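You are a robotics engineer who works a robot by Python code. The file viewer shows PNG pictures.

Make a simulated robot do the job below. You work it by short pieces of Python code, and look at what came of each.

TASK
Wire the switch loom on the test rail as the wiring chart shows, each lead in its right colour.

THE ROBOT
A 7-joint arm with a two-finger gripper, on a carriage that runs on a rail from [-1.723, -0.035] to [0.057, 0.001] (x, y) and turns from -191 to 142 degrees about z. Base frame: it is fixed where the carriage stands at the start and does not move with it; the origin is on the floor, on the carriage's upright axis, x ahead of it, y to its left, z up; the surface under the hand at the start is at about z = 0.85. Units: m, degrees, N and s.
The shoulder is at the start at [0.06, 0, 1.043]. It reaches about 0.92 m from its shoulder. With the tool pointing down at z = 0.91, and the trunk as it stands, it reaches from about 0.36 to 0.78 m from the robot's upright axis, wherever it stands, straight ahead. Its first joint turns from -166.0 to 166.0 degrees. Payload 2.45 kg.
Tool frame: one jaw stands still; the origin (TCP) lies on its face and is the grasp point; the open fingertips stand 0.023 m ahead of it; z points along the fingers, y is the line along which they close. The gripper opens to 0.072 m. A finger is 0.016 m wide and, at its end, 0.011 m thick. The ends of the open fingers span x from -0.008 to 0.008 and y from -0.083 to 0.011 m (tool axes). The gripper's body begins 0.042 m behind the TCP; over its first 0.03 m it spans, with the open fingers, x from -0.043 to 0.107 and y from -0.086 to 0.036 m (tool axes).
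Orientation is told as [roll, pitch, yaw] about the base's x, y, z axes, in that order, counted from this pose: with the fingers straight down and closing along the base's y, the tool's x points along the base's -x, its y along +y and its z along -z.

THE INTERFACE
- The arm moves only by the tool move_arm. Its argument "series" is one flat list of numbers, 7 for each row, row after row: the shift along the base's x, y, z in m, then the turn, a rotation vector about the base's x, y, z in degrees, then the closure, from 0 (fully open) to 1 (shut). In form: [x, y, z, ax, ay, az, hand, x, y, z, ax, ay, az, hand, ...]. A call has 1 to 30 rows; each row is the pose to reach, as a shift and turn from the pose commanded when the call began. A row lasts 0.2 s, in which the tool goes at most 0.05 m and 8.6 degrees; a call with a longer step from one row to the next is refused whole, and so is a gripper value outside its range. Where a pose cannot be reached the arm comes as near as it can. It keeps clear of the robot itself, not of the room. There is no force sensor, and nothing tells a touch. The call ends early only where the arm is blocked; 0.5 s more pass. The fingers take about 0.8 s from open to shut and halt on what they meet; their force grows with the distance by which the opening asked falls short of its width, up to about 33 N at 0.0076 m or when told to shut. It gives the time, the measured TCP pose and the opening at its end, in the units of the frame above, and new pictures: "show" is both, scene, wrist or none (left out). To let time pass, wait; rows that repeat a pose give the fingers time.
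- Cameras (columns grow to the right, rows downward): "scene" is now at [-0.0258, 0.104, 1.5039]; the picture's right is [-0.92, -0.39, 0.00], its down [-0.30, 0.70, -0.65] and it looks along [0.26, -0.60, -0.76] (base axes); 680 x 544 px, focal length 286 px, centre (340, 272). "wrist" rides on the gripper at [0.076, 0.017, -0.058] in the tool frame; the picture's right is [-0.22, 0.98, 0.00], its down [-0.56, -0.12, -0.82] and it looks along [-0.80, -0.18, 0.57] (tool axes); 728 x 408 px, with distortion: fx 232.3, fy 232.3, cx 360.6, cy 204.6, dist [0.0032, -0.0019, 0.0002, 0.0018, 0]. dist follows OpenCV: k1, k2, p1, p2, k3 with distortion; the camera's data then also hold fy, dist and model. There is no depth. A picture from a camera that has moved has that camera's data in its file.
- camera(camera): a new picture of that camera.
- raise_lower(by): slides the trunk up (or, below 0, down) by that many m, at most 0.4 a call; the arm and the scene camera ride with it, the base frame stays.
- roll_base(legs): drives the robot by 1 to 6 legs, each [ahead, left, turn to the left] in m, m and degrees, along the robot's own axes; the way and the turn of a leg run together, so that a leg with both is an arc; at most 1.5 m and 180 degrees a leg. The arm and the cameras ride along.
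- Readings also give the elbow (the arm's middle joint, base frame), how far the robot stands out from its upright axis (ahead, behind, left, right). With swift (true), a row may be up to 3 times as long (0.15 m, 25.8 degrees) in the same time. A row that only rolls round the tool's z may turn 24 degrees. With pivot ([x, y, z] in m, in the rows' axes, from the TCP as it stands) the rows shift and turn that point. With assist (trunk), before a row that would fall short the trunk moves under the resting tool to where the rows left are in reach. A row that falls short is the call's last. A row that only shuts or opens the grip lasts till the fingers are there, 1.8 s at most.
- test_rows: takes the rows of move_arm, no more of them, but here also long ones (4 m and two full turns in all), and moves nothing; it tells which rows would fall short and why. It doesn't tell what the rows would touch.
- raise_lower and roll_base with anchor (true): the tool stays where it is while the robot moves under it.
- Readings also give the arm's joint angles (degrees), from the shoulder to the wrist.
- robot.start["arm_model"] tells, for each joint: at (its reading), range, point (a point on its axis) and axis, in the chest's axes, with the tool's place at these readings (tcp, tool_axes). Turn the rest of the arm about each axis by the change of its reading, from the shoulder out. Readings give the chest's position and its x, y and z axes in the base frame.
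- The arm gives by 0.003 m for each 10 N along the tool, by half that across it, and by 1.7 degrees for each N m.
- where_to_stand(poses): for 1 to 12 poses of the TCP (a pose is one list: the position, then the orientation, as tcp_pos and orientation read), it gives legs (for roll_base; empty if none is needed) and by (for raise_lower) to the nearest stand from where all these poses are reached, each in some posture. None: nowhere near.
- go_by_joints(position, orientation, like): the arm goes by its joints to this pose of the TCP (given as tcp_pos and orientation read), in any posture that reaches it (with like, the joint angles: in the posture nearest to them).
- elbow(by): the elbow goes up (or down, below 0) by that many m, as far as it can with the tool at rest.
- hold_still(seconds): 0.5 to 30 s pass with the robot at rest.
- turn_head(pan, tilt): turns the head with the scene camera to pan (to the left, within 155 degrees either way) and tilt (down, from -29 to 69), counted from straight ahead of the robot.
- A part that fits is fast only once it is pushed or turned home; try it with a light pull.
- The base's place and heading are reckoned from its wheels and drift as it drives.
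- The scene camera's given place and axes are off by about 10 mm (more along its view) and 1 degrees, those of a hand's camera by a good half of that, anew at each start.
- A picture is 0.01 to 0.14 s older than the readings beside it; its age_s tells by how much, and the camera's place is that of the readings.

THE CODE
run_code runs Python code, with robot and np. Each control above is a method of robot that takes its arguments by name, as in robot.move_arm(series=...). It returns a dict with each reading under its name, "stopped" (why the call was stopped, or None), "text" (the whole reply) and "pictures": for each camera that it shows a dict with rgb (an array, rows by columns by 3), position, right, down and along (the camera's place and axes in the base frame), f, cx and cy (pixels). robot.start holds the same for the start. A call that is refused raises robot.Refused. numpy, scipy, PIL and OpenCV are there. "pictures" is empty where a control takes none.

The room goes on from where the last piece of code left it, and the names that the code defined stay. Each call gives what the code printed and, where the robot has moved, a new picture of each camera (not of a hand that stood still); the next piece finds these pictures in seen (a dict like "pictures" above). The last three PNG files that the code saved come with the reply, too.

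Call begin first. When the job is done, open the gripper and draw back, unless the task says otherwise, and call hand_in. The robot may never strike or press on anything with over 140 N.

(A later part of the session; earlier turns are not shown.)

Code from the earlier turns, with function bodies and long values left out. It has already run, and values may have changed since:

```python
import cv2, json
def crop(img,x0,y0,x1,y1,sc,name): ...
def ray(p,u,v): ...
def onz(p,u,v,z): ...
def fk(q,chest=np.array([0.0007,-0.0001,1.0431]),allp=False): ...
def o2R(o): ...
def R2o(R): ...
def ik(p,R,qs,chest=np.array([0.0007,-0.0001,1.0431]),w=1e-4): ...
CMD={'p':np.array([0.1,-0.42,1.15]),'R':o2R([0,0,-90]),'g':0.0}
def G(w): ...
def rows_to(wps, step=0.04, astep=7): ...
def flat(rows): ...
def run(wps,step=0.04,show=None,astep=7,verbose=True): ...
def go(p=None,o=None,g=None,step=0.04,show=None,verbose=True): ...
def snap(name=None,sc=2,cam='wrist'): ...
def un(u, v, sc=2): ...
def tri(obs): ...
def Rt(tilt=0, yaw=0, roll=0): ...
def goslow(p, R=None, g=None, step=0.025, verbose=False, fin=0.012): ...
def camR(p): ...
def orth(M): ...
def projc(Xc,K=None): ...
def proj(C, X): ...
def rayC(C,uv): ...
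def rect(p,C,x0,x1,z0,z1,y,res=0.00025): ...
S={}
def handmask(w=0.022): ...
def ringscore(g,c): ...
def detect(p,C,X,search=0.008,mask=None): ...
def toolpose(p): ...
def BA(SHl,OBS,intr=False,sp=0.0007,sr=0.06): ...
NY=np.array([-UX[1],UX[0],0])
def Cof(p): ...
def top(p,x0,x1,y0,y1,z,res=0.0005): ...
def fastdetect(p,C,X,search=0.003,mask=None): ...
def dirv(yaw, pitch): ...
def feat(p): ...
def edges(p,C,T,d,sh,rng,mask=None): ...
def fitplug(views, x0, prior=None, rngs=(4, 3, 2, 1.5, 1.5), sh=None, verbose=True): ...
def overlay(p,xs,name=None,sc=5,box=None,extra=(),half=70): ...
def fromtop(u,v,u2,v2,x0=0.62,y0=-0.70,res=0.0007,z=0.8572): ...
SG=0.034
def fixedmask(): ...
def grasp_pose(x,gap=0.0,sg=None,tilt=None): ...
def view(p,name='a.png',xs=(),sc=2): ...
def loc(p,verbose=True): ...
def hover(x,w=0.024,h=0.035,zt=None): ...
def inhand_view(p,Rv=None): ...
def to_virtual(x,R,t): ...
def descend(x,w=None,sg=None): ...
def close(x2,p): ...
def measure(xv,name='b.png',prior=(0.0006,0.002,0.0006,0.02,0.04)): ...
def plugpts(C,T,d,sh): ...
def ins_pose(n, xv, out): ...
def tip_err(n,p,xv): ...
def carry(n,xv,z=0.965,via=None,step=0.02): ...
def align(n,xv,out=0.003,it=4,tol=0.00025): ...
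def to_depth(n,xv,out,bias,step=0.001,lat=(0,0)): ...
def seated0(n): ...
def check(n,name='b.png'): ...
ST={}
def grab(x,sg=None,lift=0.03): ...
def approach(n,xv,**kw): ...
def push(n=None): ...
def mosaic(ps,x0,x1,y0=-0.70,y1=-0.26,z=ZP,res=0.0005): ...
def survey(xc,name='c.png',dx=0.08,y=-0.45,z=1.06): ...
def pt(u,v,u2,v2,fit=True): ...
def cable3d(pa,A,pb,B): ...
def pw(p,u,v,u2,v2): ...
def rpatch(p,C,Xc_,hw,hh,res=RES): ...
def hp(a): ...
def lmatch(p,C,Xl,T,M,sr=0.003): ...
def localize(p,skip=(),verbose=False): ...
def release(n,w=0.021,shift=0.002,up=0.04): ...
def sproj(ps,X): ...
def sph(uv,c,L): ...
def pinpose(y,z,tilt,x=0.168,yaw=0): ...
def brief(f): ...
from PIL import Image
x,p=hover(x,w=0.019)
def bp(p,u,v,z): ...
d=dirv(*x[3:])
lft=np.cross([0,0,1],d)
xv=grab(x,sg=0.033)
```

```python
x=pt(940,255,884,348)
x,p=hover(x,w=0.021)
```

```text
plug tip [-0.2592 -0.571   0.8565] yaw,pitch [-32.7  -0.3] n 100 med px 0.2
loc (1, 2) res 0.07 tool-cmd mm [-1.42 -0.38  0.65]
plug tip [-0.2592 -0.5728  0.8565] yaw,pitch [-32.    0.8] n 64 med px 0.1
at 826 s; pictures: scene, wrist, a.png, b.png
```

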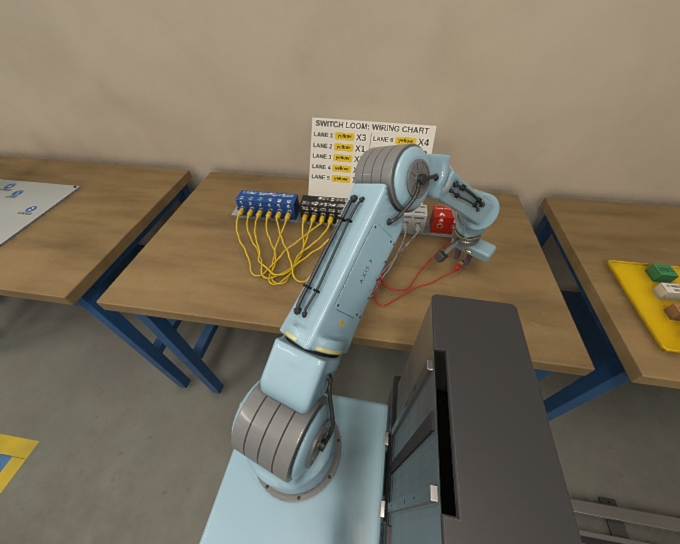

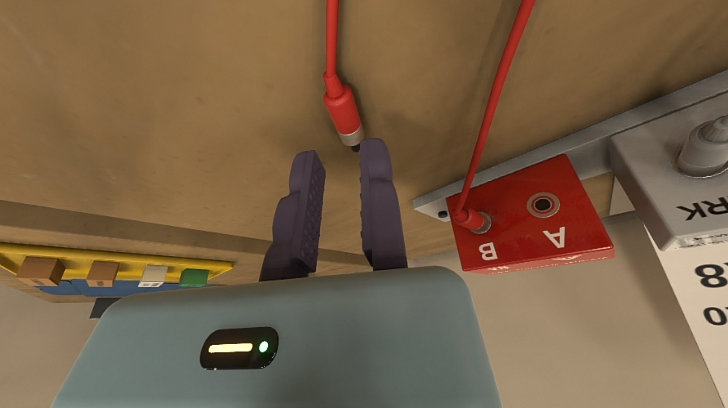

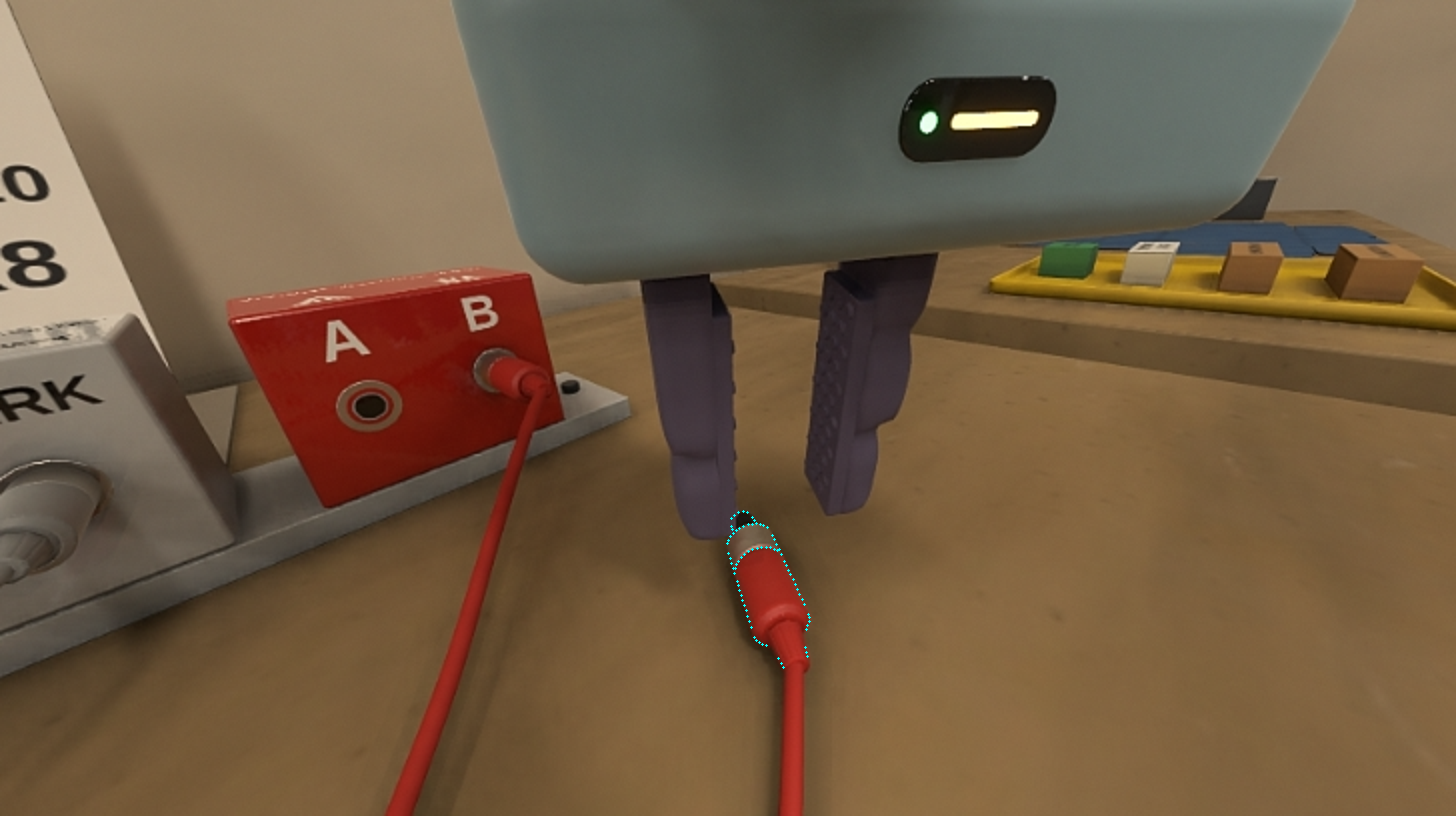

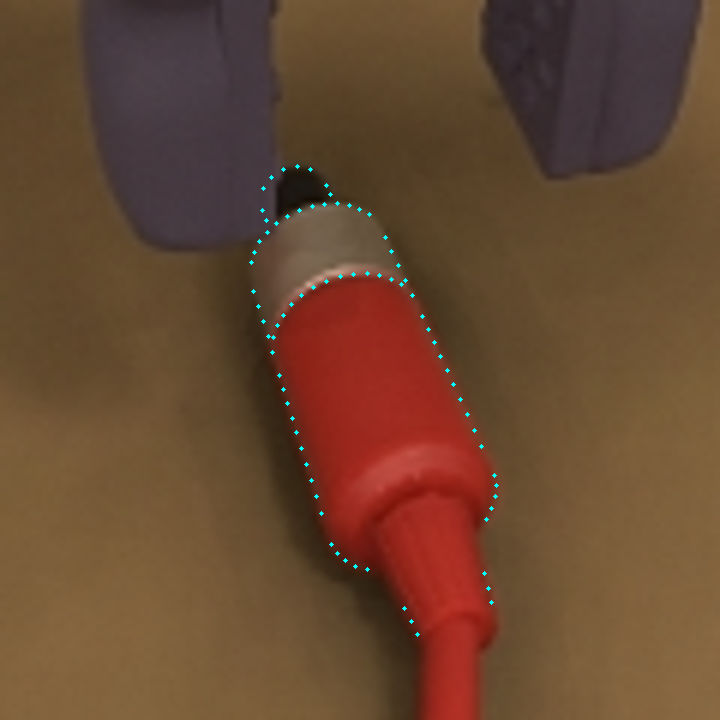

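```python
xv=grab(x)
if xv is not None: approach('DA',xv,z=0.94,step=0.012)
```

```text
tcp [-0.2292, -0.5462, 0.8744] err mm [ 1.5 -0.2  0.4] [0.0, -11.7, -121.8] w 0.0205 q [106.5, 56.8, -27.1, 81.0, 25.2, 44.8, -37.3]
loc (1, 1) res 0.03 tool-cmd mm [ 0.45 -0.89  1.24]
plug tip [-0.2588 -0.5729  0.8569] yaw,pitch [-31.7   0.5] n 56 med px 0.2
in tool [-10.44 -37.21 -18.14]
tcp [-0.231, -0.5453, 0.8749] err mm [ 1.9 -0.7  0.9] [-0.1, -12.1, -122.0] w 0.0136 q [106.8, 56.7, -27.0, 81.1, 25.3, 44.5, -37.6]
plug tip [-0.0063 -0.0373 -0.0182] yaw,pitch [0.5 1. ] n 40 med px 0.11
tcp [-0.1782, -0.64, 0.914] err mm [0.3 0.5 0.5] [-0.2, -11.3, -89.3] w 0.0136 q [107.1, 60.8, -19.1, 59.7, 10.1, 62.4, -57.4]
plug tip [-0.0066 -0.0374 -0.0182] yaw,pitch [0.1 1.1] n 36 med px 0.11
cmd 4.0 n (0, 2) tip [0.66 4.16 0.05] [-0.08 -0.17] | refit [ 0.49  4.03 -0.12] [-0.2 -0.2] w 0.0136
cmd 2.5 n (0, 2) tip [-0.3   2.55  0.3 ] [ 0.   -0.02] | refit [-0.4   2.44  0.18] [-0.  -0.1] w 0.0136
bias [-0.26 -0.4   0.62]
at 837 s; pictures: scene, wrist, b.png, a.png
```

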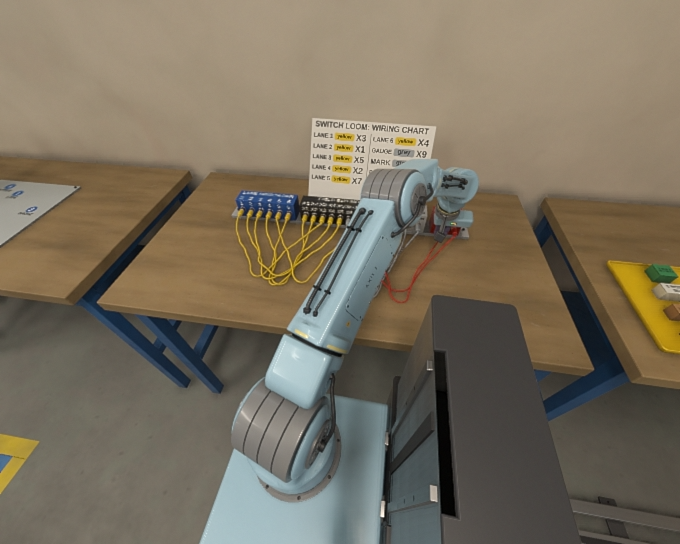

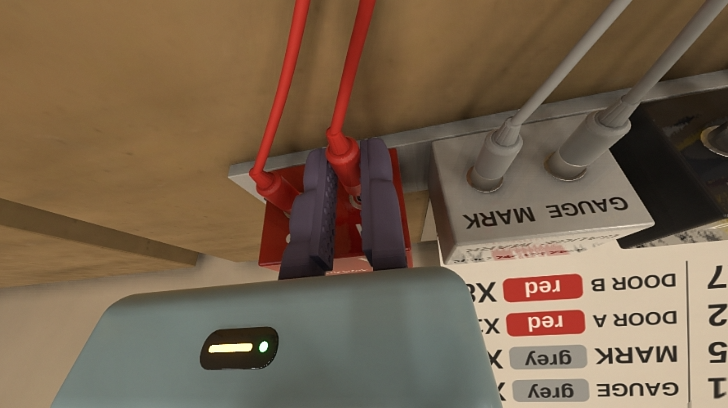

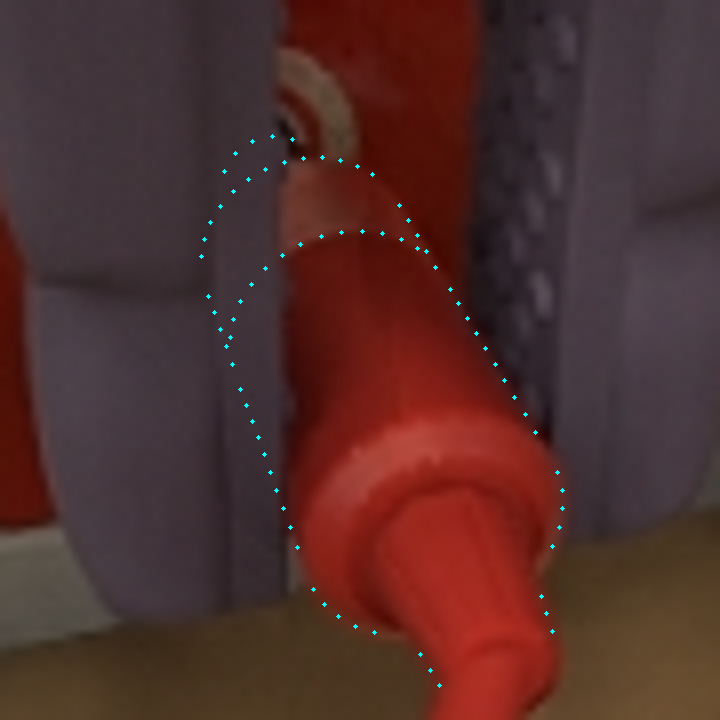

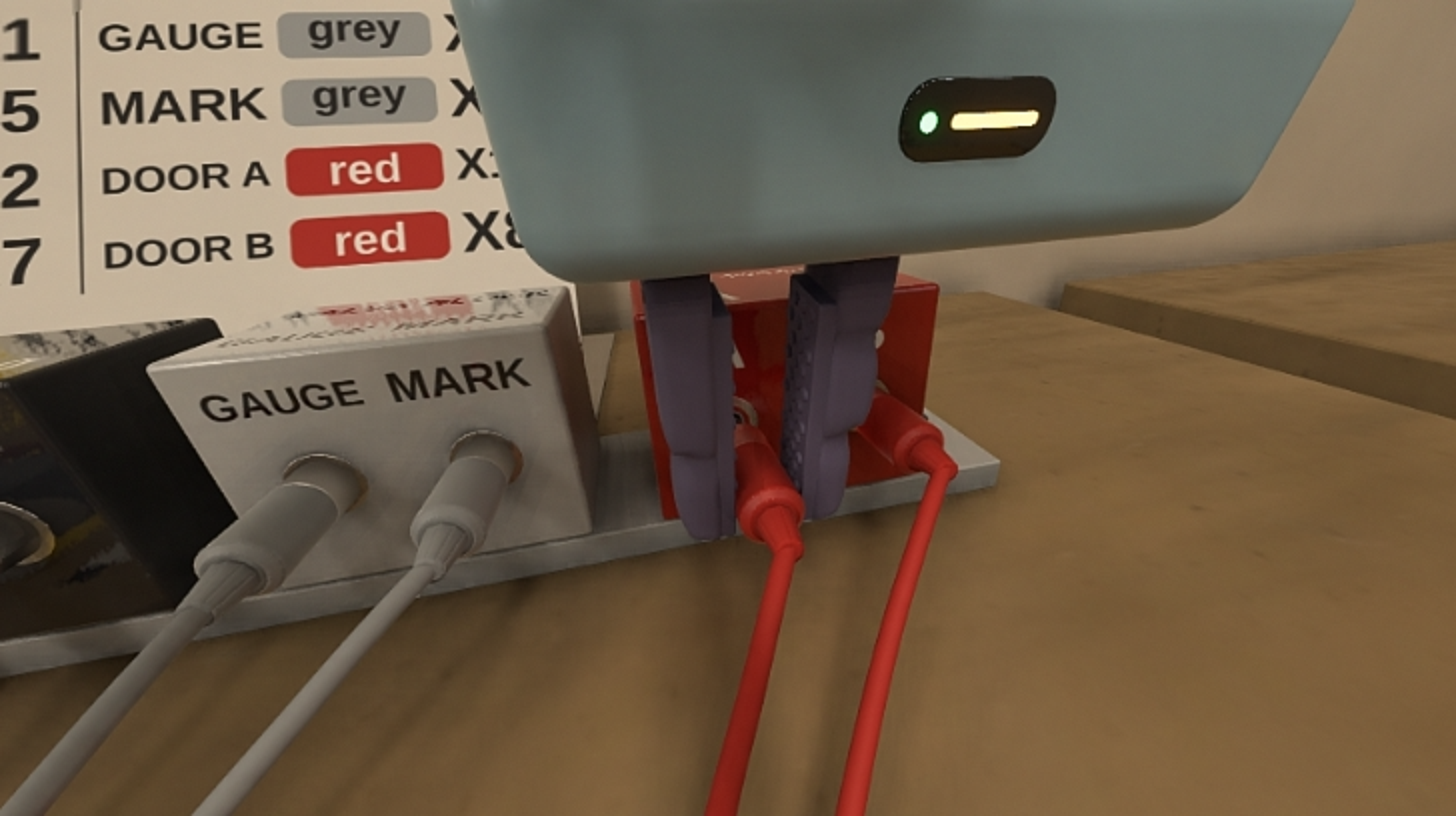

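```python
if push(): release('DA',w=0.020,shift=0.002); pc=check('DA')
```

```text
cmd -4.5 n (0, 2) tip [-0.19 -4.07 -0.58] [-0.15 -0.22] | refit [-0.41 -4.3  -0.68] [-0.3 -0.1] w 0.0136
cmd -12.0 n (0, 2) tip [-0.22 -8.37 -0.52] [-0.27 -0.27] | refit [-0.44 -8.55 -0.79] [-0.4 -0.4] w 0.0136
cmd -15.5 n (0, 2) tip [ -0.24 -13.41  -0.65] [-0.09 -0.23] | refit [ -0.03 -14.2    0.36] [0.7 2.4] w 0.0136
cmd -17.0 n (0, 2) tip [ -0.26 -13.4   -0.65] [-0.09 -0.29] | refit [ -0.1  -14.18   0.07] [0.6 1.9] w 0.0136
cmd -11.8 n (0, 2) tip [ -0.31 -13.17  -0.52] [-0.16  0.21] | refit [ -0.27 -13.26  -0.15] [0.  0.8] w 0.0136
pull test moved mm 0.22
tcp [-0.1772, -0.6505, 0.9521] err mm [-1.1 -0.8 -0.8] [-0.1, -10.9, -89.1] w 0.0197 q [106.9, 59.9, -20.0, 54.3, 6.5, 70.1, -57.7]
check DA n (0, 2) [ -0.12 -13.32  -0.8 ] [2.7 1.2]
at 847 s; pictures: scene, wrist, b.png
```

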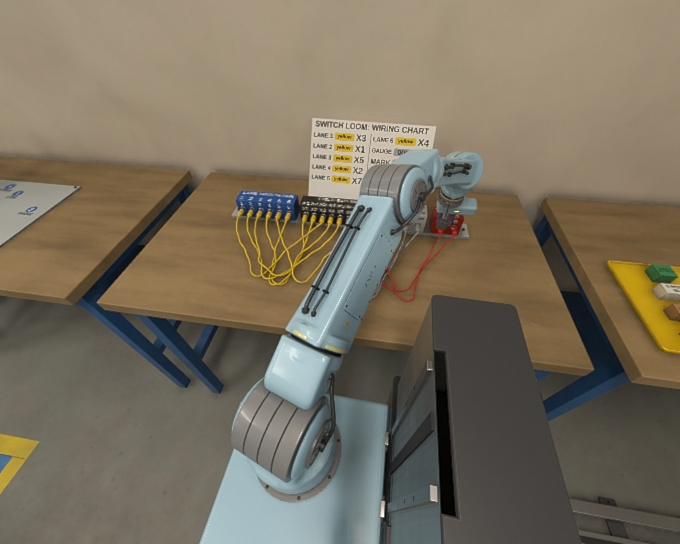

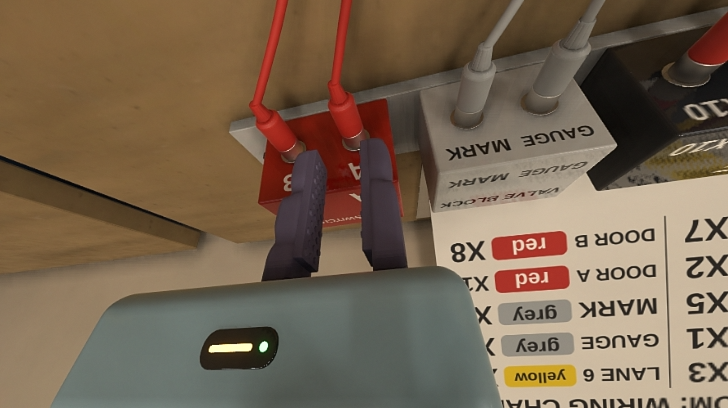

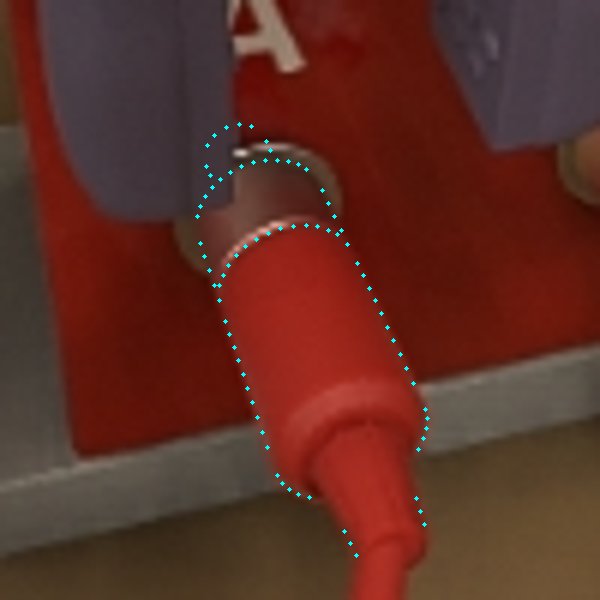

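```python
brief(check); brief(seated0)
print({n:np.round(S[n],3).tolist() for n in ['L1','L6','X1','X10']})
R=Rt(12,0,0) if False else CMD['R']
run([(np.array([-0.17,-0.625,0.965]),R,G(0.04),0.015)])
V=[]
xs=[-0.17,-0.08,0.0,0.08,0.16,0.24,0.32,0.40]
for xx in xs:
    if xx>S['L1'][0]+0.0: break
    run([(np.array([xx,-0.625+0.018*(xx+0.17),0.965]),R,G(0.04),0.025)])
    q=loc(snap('a.png'),False); V.append(q)
print(len(V))
```

```text
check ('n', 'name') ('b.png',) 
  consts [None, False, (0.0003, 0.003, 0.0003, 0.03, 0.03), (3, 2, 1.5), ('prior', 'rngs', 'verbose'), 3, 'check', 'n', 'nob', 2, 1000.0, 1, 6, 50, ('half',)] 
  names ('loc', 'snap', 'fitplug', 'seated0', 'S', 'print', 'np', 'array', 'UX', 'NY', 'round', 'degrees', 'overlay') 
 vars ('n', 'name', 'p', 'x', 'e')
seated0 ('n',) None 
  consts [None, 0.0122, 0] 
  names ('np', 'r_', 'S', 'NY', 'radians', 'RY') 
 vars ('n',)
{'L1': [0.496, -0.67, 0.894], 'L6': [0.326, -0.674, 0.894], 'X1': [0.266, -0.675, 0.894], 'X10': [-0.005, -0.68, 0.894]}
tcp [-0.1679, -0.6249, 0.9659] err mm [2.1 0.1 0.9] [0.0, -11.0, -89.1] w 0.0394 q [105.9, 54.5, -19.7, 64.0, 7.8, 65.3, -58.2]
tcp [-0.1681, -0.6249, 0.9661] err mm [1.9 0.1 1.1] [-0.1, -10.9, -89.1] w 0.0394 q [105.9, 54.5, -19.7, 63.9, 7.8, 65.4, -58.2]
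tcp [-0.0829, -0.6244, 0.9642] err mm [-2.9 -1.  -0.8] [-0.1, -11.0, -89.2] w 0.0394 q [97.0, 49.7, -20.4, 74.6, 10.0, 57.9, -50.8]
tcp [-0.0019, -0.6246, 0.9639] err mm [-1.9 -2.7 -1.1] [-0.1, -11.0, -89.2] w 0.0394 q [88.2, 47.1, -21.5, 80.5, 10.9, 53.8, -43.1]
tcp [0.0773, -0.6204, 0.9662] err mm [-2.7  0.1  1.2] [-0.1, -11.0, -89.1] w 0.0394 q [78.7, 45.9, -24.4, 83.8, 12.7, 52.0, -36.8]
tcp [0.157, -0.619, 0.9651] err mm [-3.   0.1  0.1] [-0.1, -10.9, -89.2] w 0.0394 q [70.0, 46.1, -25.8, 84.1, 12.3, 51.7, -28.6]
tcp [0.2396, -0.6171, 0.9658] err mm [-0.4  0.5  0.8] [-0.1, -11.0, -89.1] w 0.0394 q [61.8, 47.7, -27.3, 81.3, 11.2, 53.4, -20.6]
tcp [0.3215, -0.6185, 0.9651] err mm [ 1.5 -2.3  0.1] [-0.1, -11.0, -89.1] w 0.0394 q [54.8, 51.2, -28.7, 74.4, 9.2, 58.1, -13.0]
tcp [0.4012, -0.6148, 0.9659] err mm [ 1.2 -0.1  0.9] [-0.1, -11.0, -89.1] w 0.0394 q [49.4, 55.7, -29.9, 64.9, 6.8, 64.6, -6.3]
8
at 856 s; pictures: scene, wrist, a.png
```

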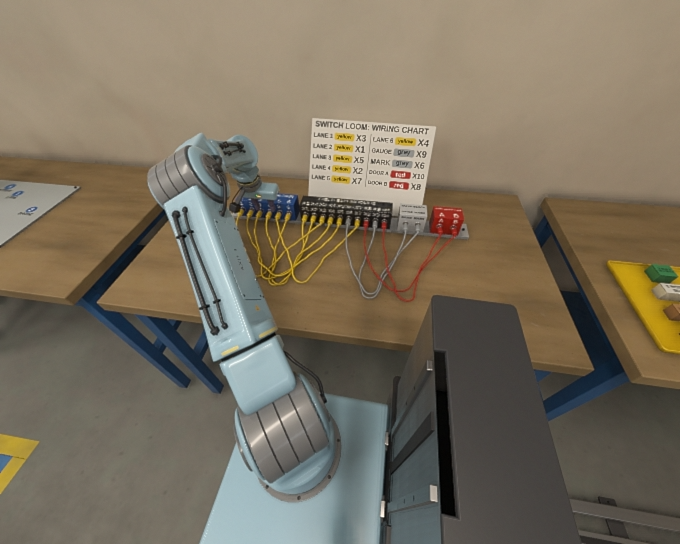

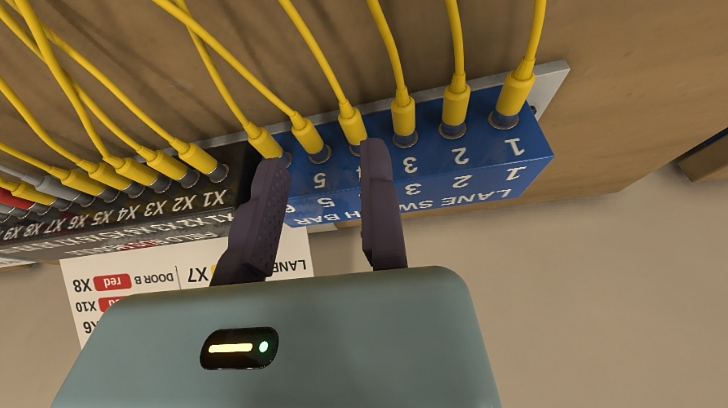

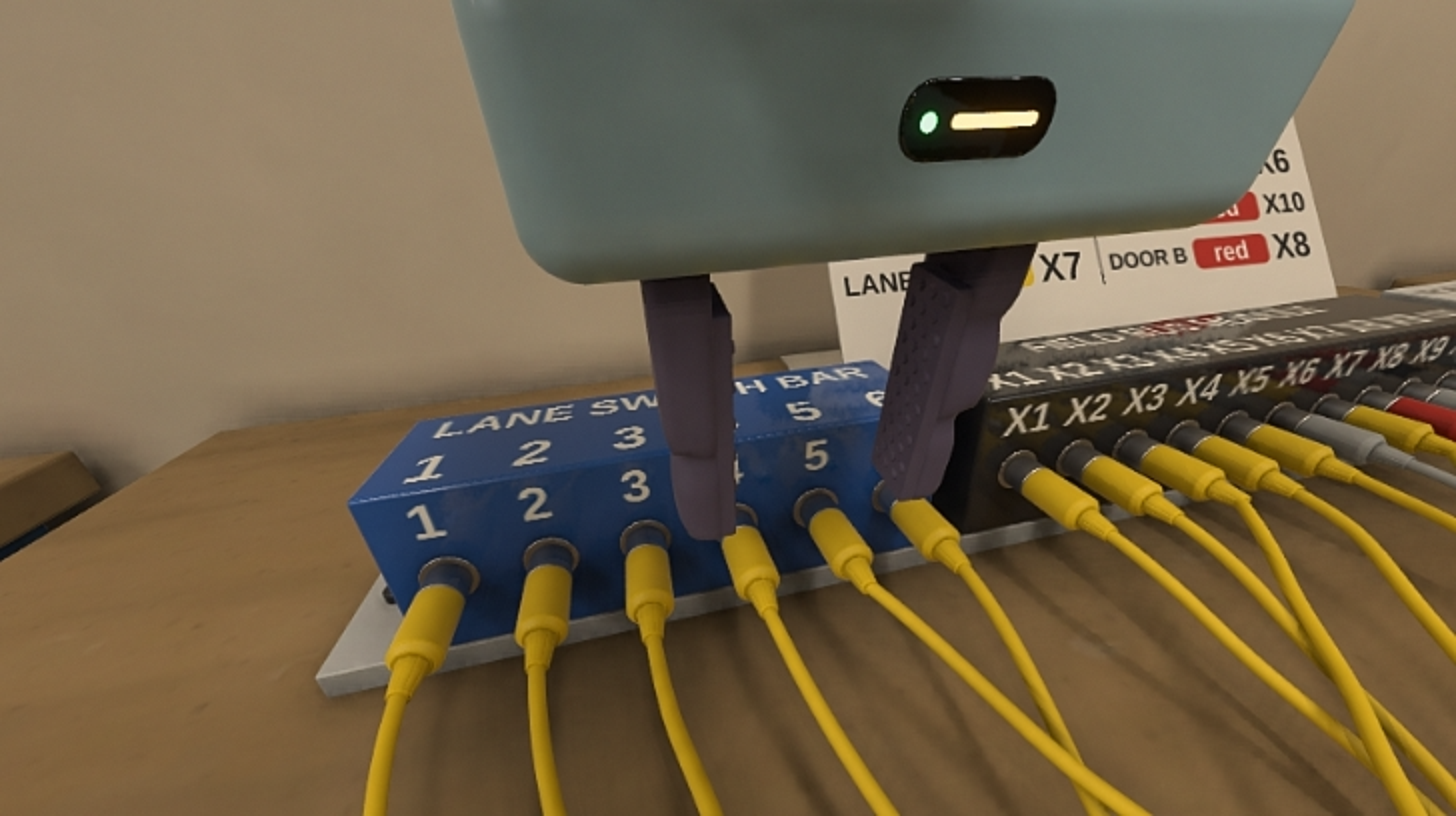

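```python
from PIL import ImageDraw
order=['L%d'%i for i in range(1,7)]+['X%d'%i for i in range(1,11)]+['GA','MA','DA','DB']
T=Image.new('RGB',(5*290,4*290))
for k,n in enumerate(order):
    dxs=np.array([S[n][0]-q['tcp'][0] for q in V])
    tgt=0.075 if n not in('DA','DB') else -0.03
    j=int(np.argmin(np.abs(dxs-tgt)))
    q=V[j]
    vs=[V[i] for i in range(len(V)) if -0.11<dxs[i]<0.14]
    try:
        xx=fitplug(vs,seated0(n),prior=(0.0003,0.003,0.0003,0.03,0.03),rngs=(3,2,1.5),verbose=False)
        print(n,len(vs),'depth %.1f'%((xx[:3]-S[n])@NY*1000),end=' | ')
    except Exception as ex: print(n,'fit',ex)
    uv=np.array(proj(Cof(q),np.array([S[n]+NY*0.008])))[0]
    u,v=727-uv[0],407-uv[1]
    im=Image.fromarray(q['rgb'][::-1,::-1]).crop((int(u-36),int(v-44),int(u+36),int(v+28))).resize((288,288),Image.BICUBIC).point(lambda t:int(255*(t/255)**0.7))
    ImageDraw.Draw(im).text((4,270),n,fill=(0,255,255))
    T.paste(im,((k%5)*290,(k//5)*290))
T.save('c.png')
```

```text
L1 1 depth -12.1 | L2 1 depth -11.3 | L3 2 depth -11.9 | L4 2 depth -11.5 | L5 3 depth -11.7 | L6 3 depth -11.7 | X1 3 depth -11.8 | X2 3 depth -11.8 | X3 3 depth -11.8 | X4 3 depth -11.7 | X5 3 depth -11.8 | X6 3 depth -11.8 | X7 3 depth -11.8 | X8 4 depth -11.7 | X9 3 depth -12.1 | X10 3 depth -12.0 | GA 3 depth -12.0 | MA 2 depth -13.2 | DA 2 depth -11.5 | DB 1 depth -11.3 |
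at 856 s; pictures: c.png
```

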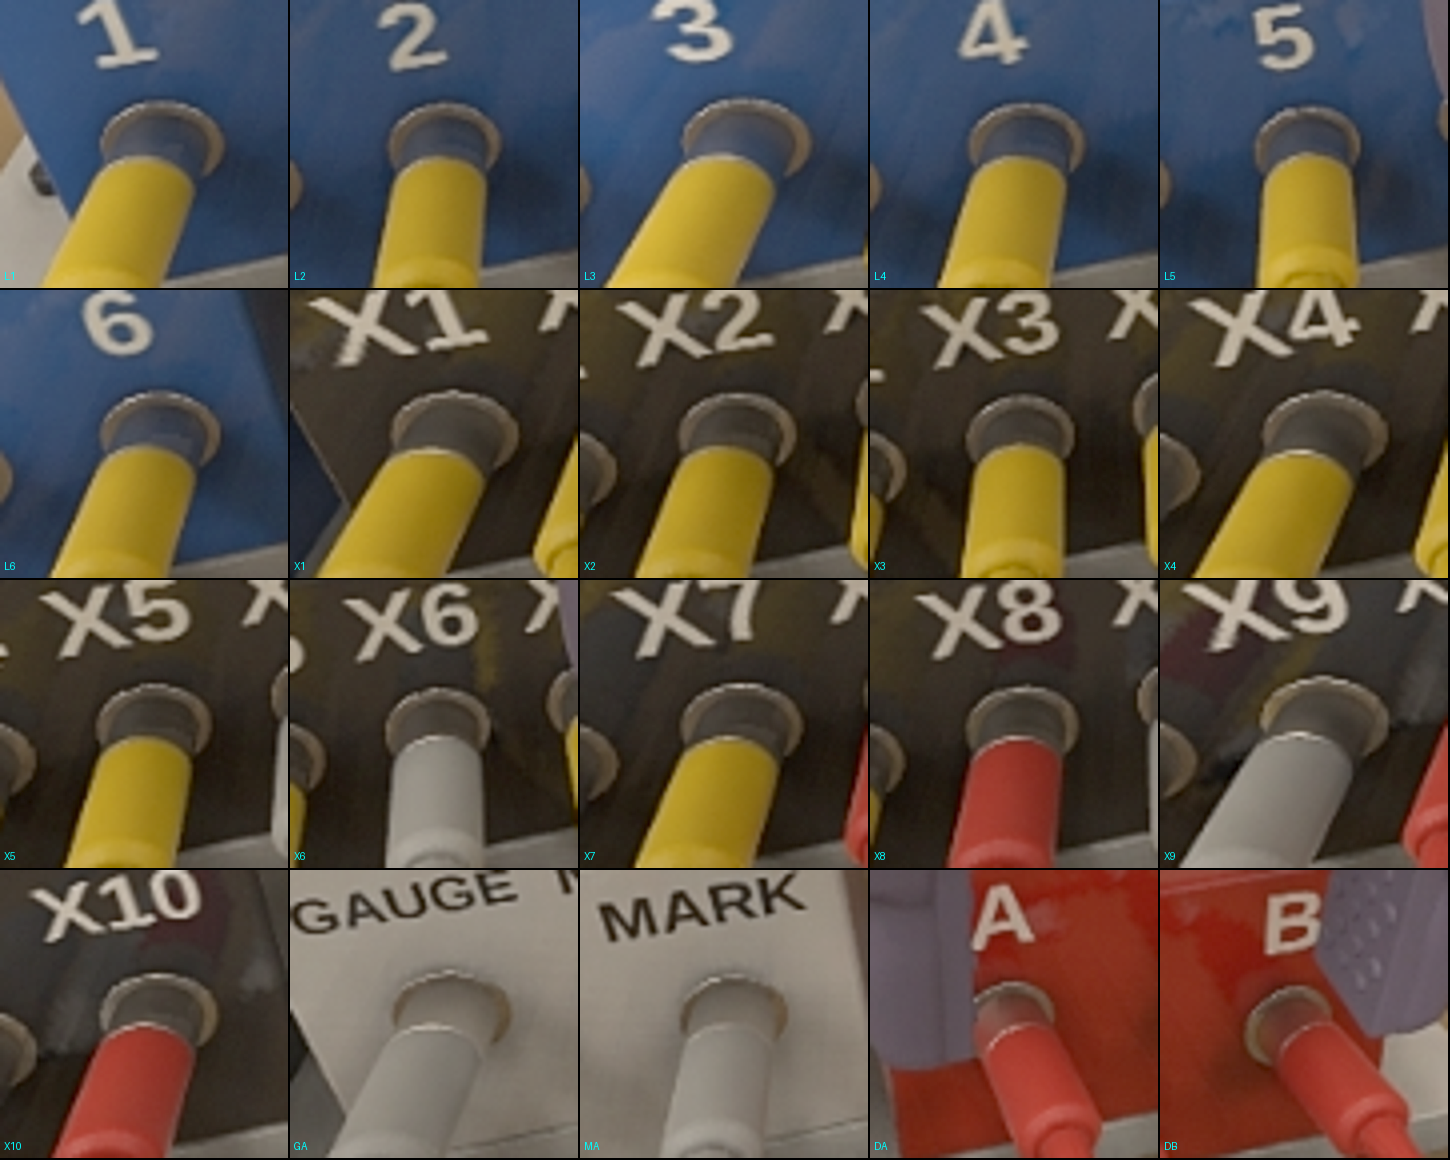

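```python
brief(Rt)
R0=CMD['R']
run([(np.array([0.38,-0.58,1.02]),R0,G(0.04),0.025),(np.array([0.27,-0.46,1.02]),R0,G(0.06),0.025)])
q1=snap('a.png')
run([(np.array([-0.07,-0.48,1.02]),R0,G(0.06),0.03)])
q2=snap('b.png')
```

```text
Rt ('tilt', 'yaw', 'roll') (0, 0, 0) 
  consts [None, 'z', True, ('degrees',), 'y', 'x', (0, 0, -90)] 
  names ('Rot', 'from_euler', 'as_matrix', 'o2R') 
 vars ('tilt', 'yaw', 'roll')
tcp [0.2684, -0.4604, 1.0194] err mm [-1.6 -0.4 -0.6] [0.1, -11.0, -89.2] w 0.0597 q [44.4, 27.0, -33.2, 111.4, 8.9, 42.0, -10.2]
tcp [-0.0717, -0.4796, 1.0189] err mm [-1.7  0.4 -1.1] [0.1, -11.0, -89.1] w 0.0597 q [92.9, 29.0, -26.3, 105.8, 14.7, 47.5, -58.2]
at 862 s; pictures: scene, wrist, a.png, b.png
```

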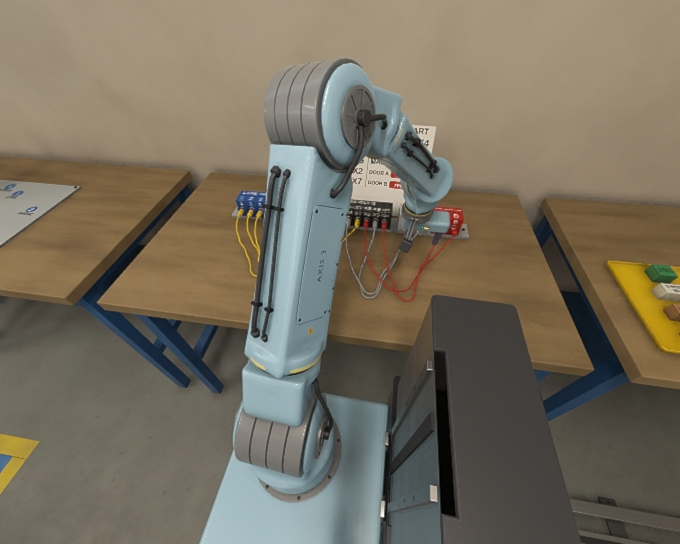

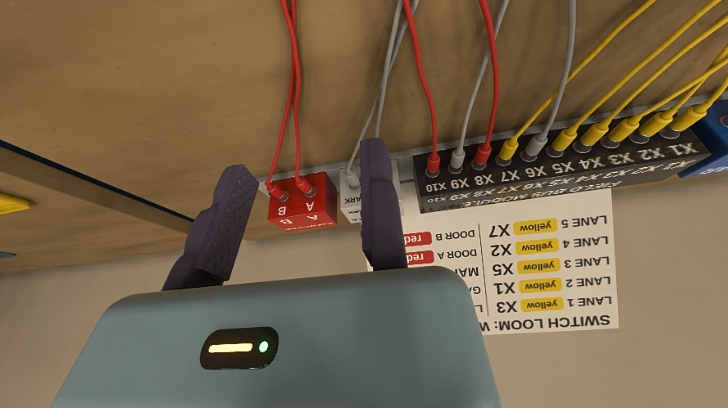

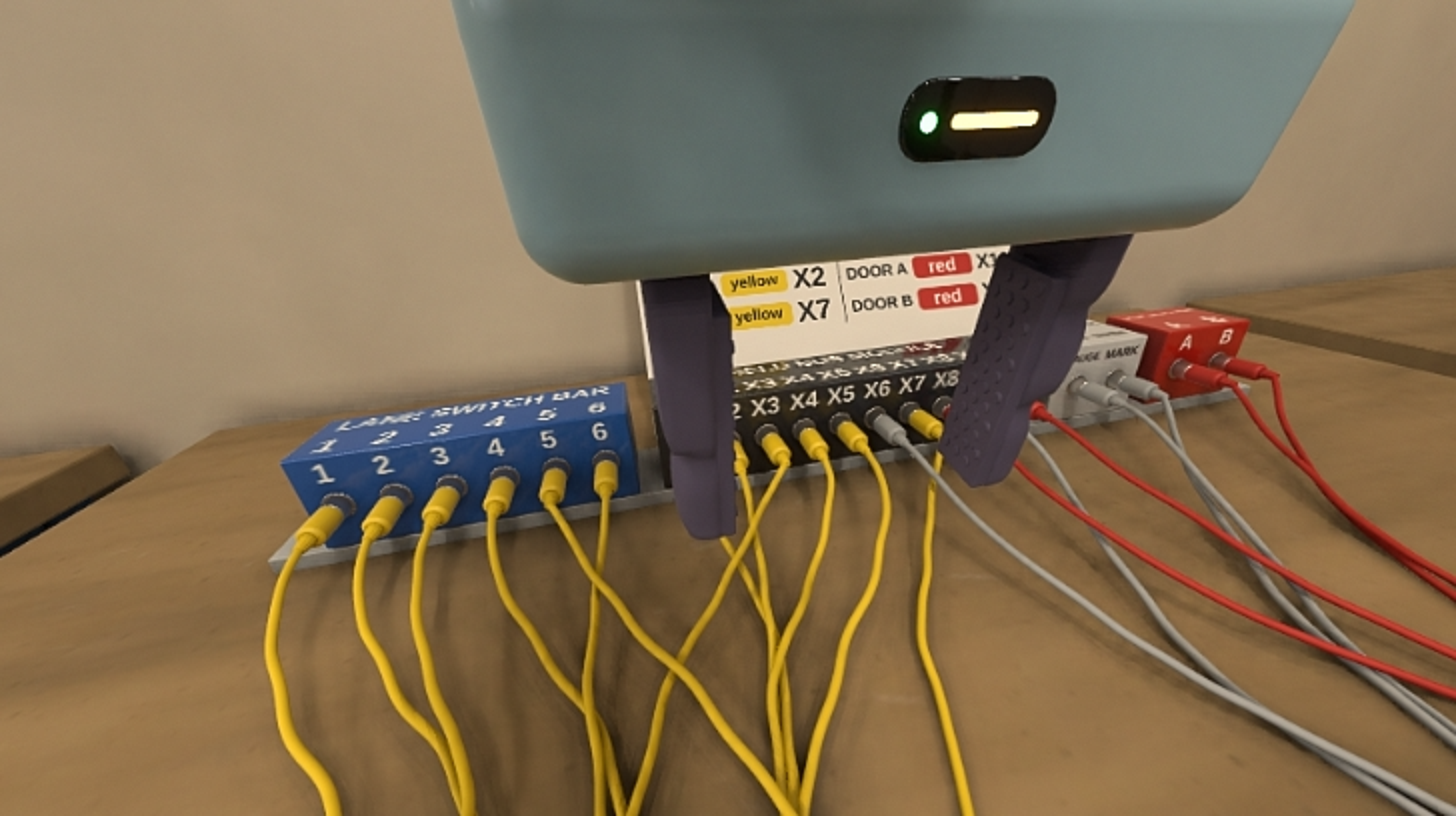

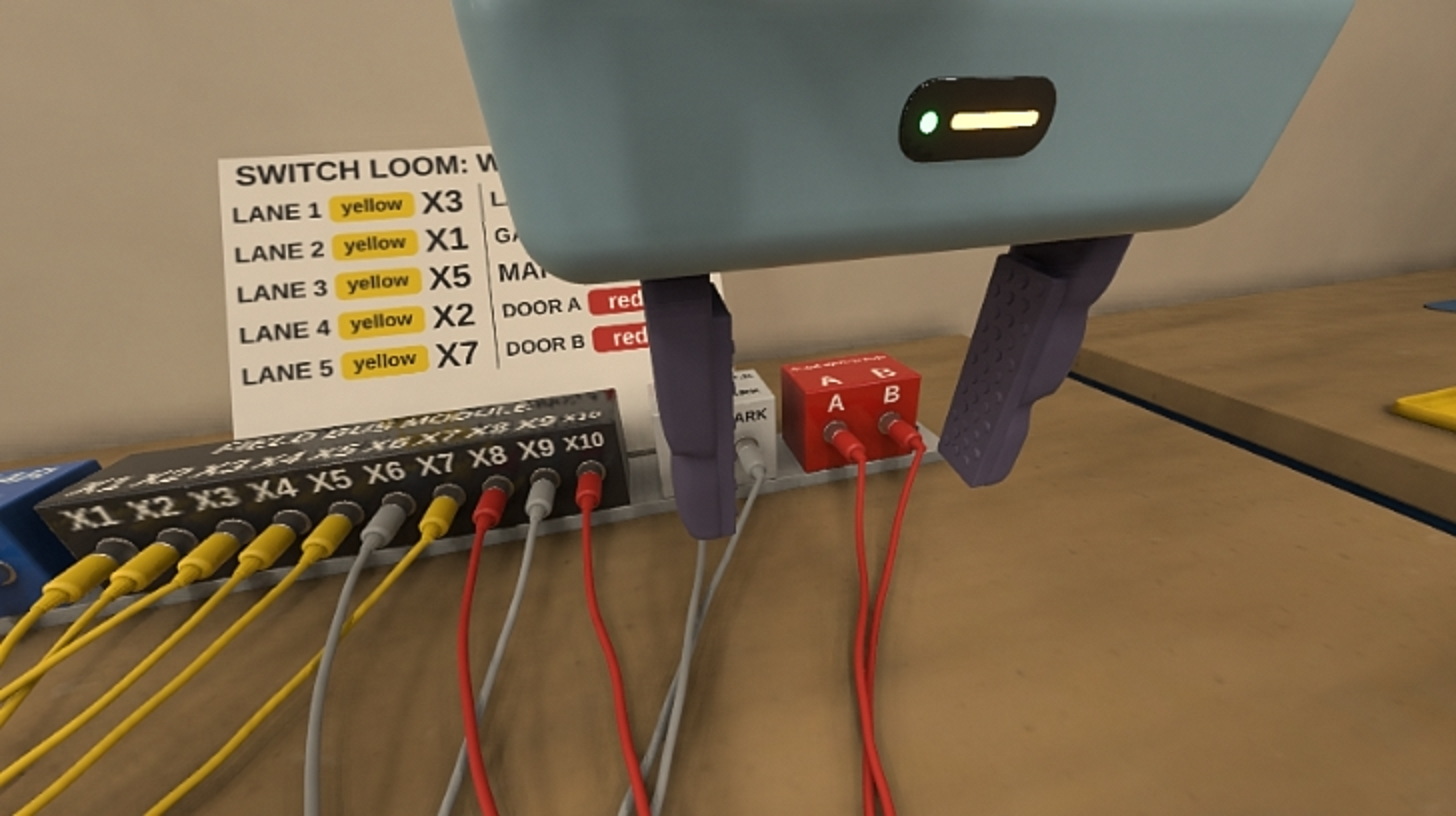

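```python
Rs=Rt(-25,0,0); print(np.round(Rs,2))
run([(np.array([-0.04,-0.50,1.03]),Rs,G(0.065),0.025)])
q2=snap('b.png')
run([(np.array([0.29,-0.50,1.03]),Rs,G(0.065),0.03)])
q1=snap('a.png')
```

```text
[[ 0.98  0.02 -0.19]
 [ 0.1  -0.91  0.41]
 [-0.16 -0.42 -0.89]]
tcp [-0.0397, -0.5017, 1.0304] err mm [ 0.3 -1.7  0.4] [-25.3, -9.5, -174.3] w 0.0646 q [69.3, 54.5, -61.8, 81.2, -7.8, 100.7, 15.6]
tcp [0.291, -0.4978, 1.0298] err mm [ 1.   2.2 -0.2] [-25.3, -9.5, -174.2] w 0.0646 q [40.7, 56.8, -59.9, 74.1, -8.0, 120.6, 36.0]
at 867 s; pictures: scene, wrist, b.png, a.png
```

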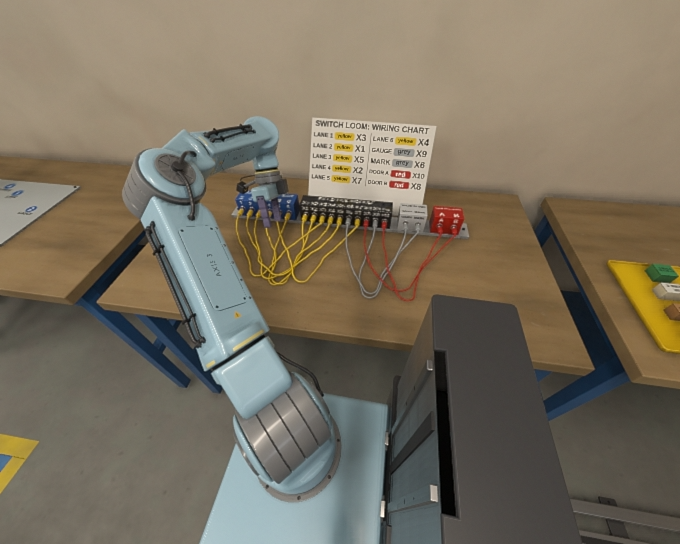

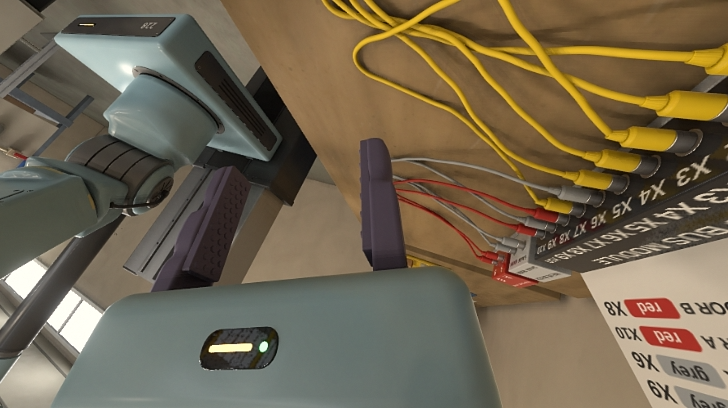

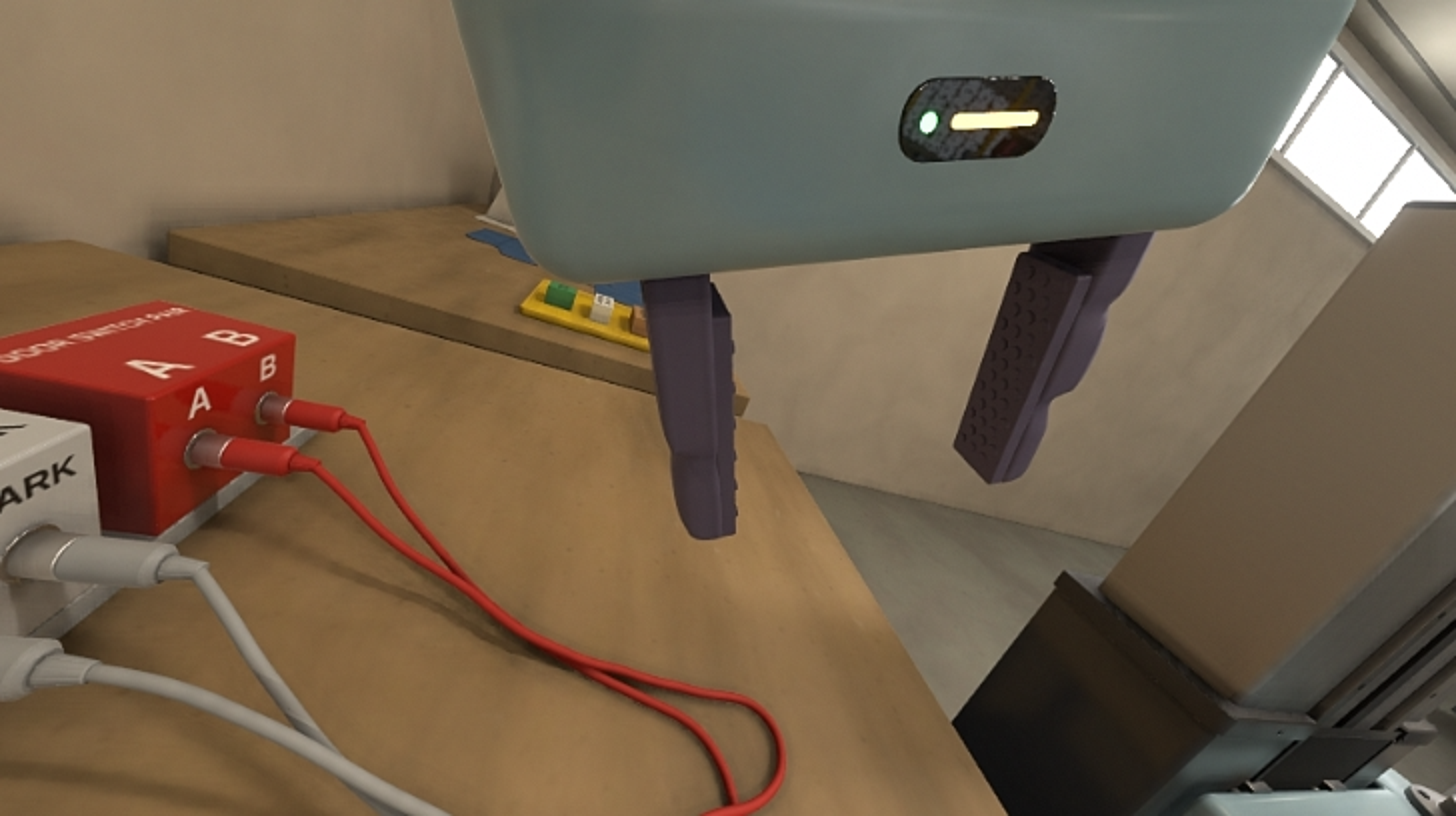

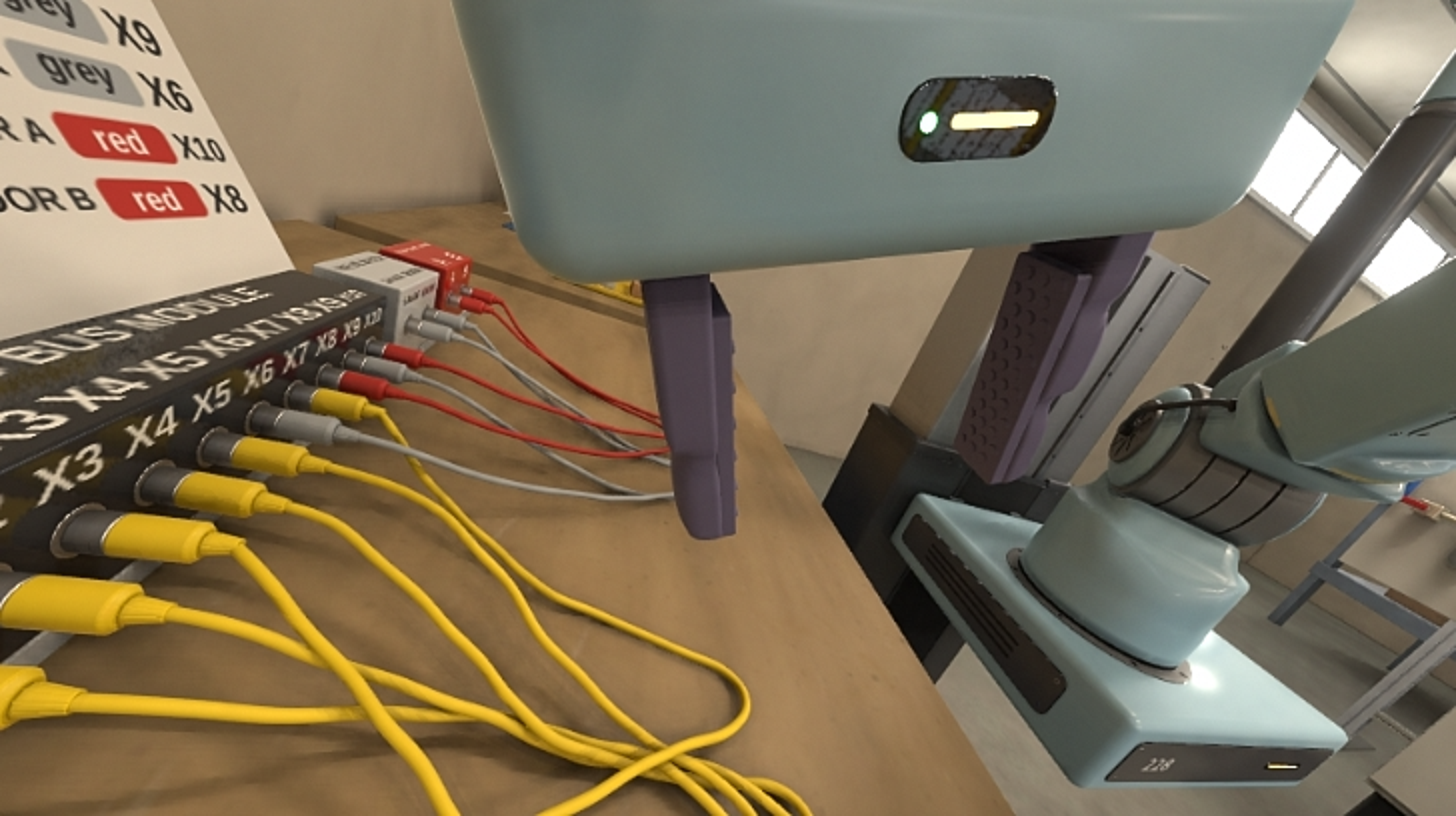

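```python
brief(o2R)
R0=np.diag([-1.,1.,-1.])
print(np.round(o2R([-25.3,-9.5,-174.2]),2)); print(np.round(CMD['R'],2)); print(np.round(Rt(-25,0,0),2))
```

```text
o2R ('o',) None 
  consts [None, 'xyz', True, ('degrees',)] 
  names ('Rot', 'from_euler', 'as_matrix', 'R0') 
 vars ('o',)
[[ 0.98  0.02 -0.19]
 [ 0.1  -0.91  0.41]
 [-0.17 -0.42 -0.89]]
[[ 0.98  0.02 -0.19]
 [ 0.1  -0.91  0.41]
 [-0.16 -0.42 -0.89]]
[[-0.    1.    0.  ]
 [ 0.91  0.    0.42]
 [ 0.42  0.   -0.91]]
at 867 s; pictures: none, as the robot has not moved
```

```python
Rs=Rt(-25,0,0)
run([(np.array([0.29,-0.48,1.06]),CMD['R'],G(0.065),0.02),(np.array([0.29,-0.46,1.05]),Rs,G(0.065),0.02)])
q1=snap('a.png')
run([(np.array([-0.03,-0.46,1.05]),Rs,G(0.065),0.03)])
q2=snap('b.png')
```

```text
tcp [0.2892, -0.461, 1.0498] err mm [-0.8 -1.  -0.2] [0.2, 25.1, -90.1] w 0.0646 q [52.7, 39.4, -31.0, 85.0, -10.3, 104.9, -31.6]
tcp [-0.0292, -0.4622, 1.0518] err mm [ 0.8 -2.2  1.8] [0.2, 25.1, -90.2] w 0.0646 q [82.1, 39.3, -36.3, 87.3, -19.3, 100.1, -60.7]
at 873 s; pictures: scene, wrist, a.png, b.png
```

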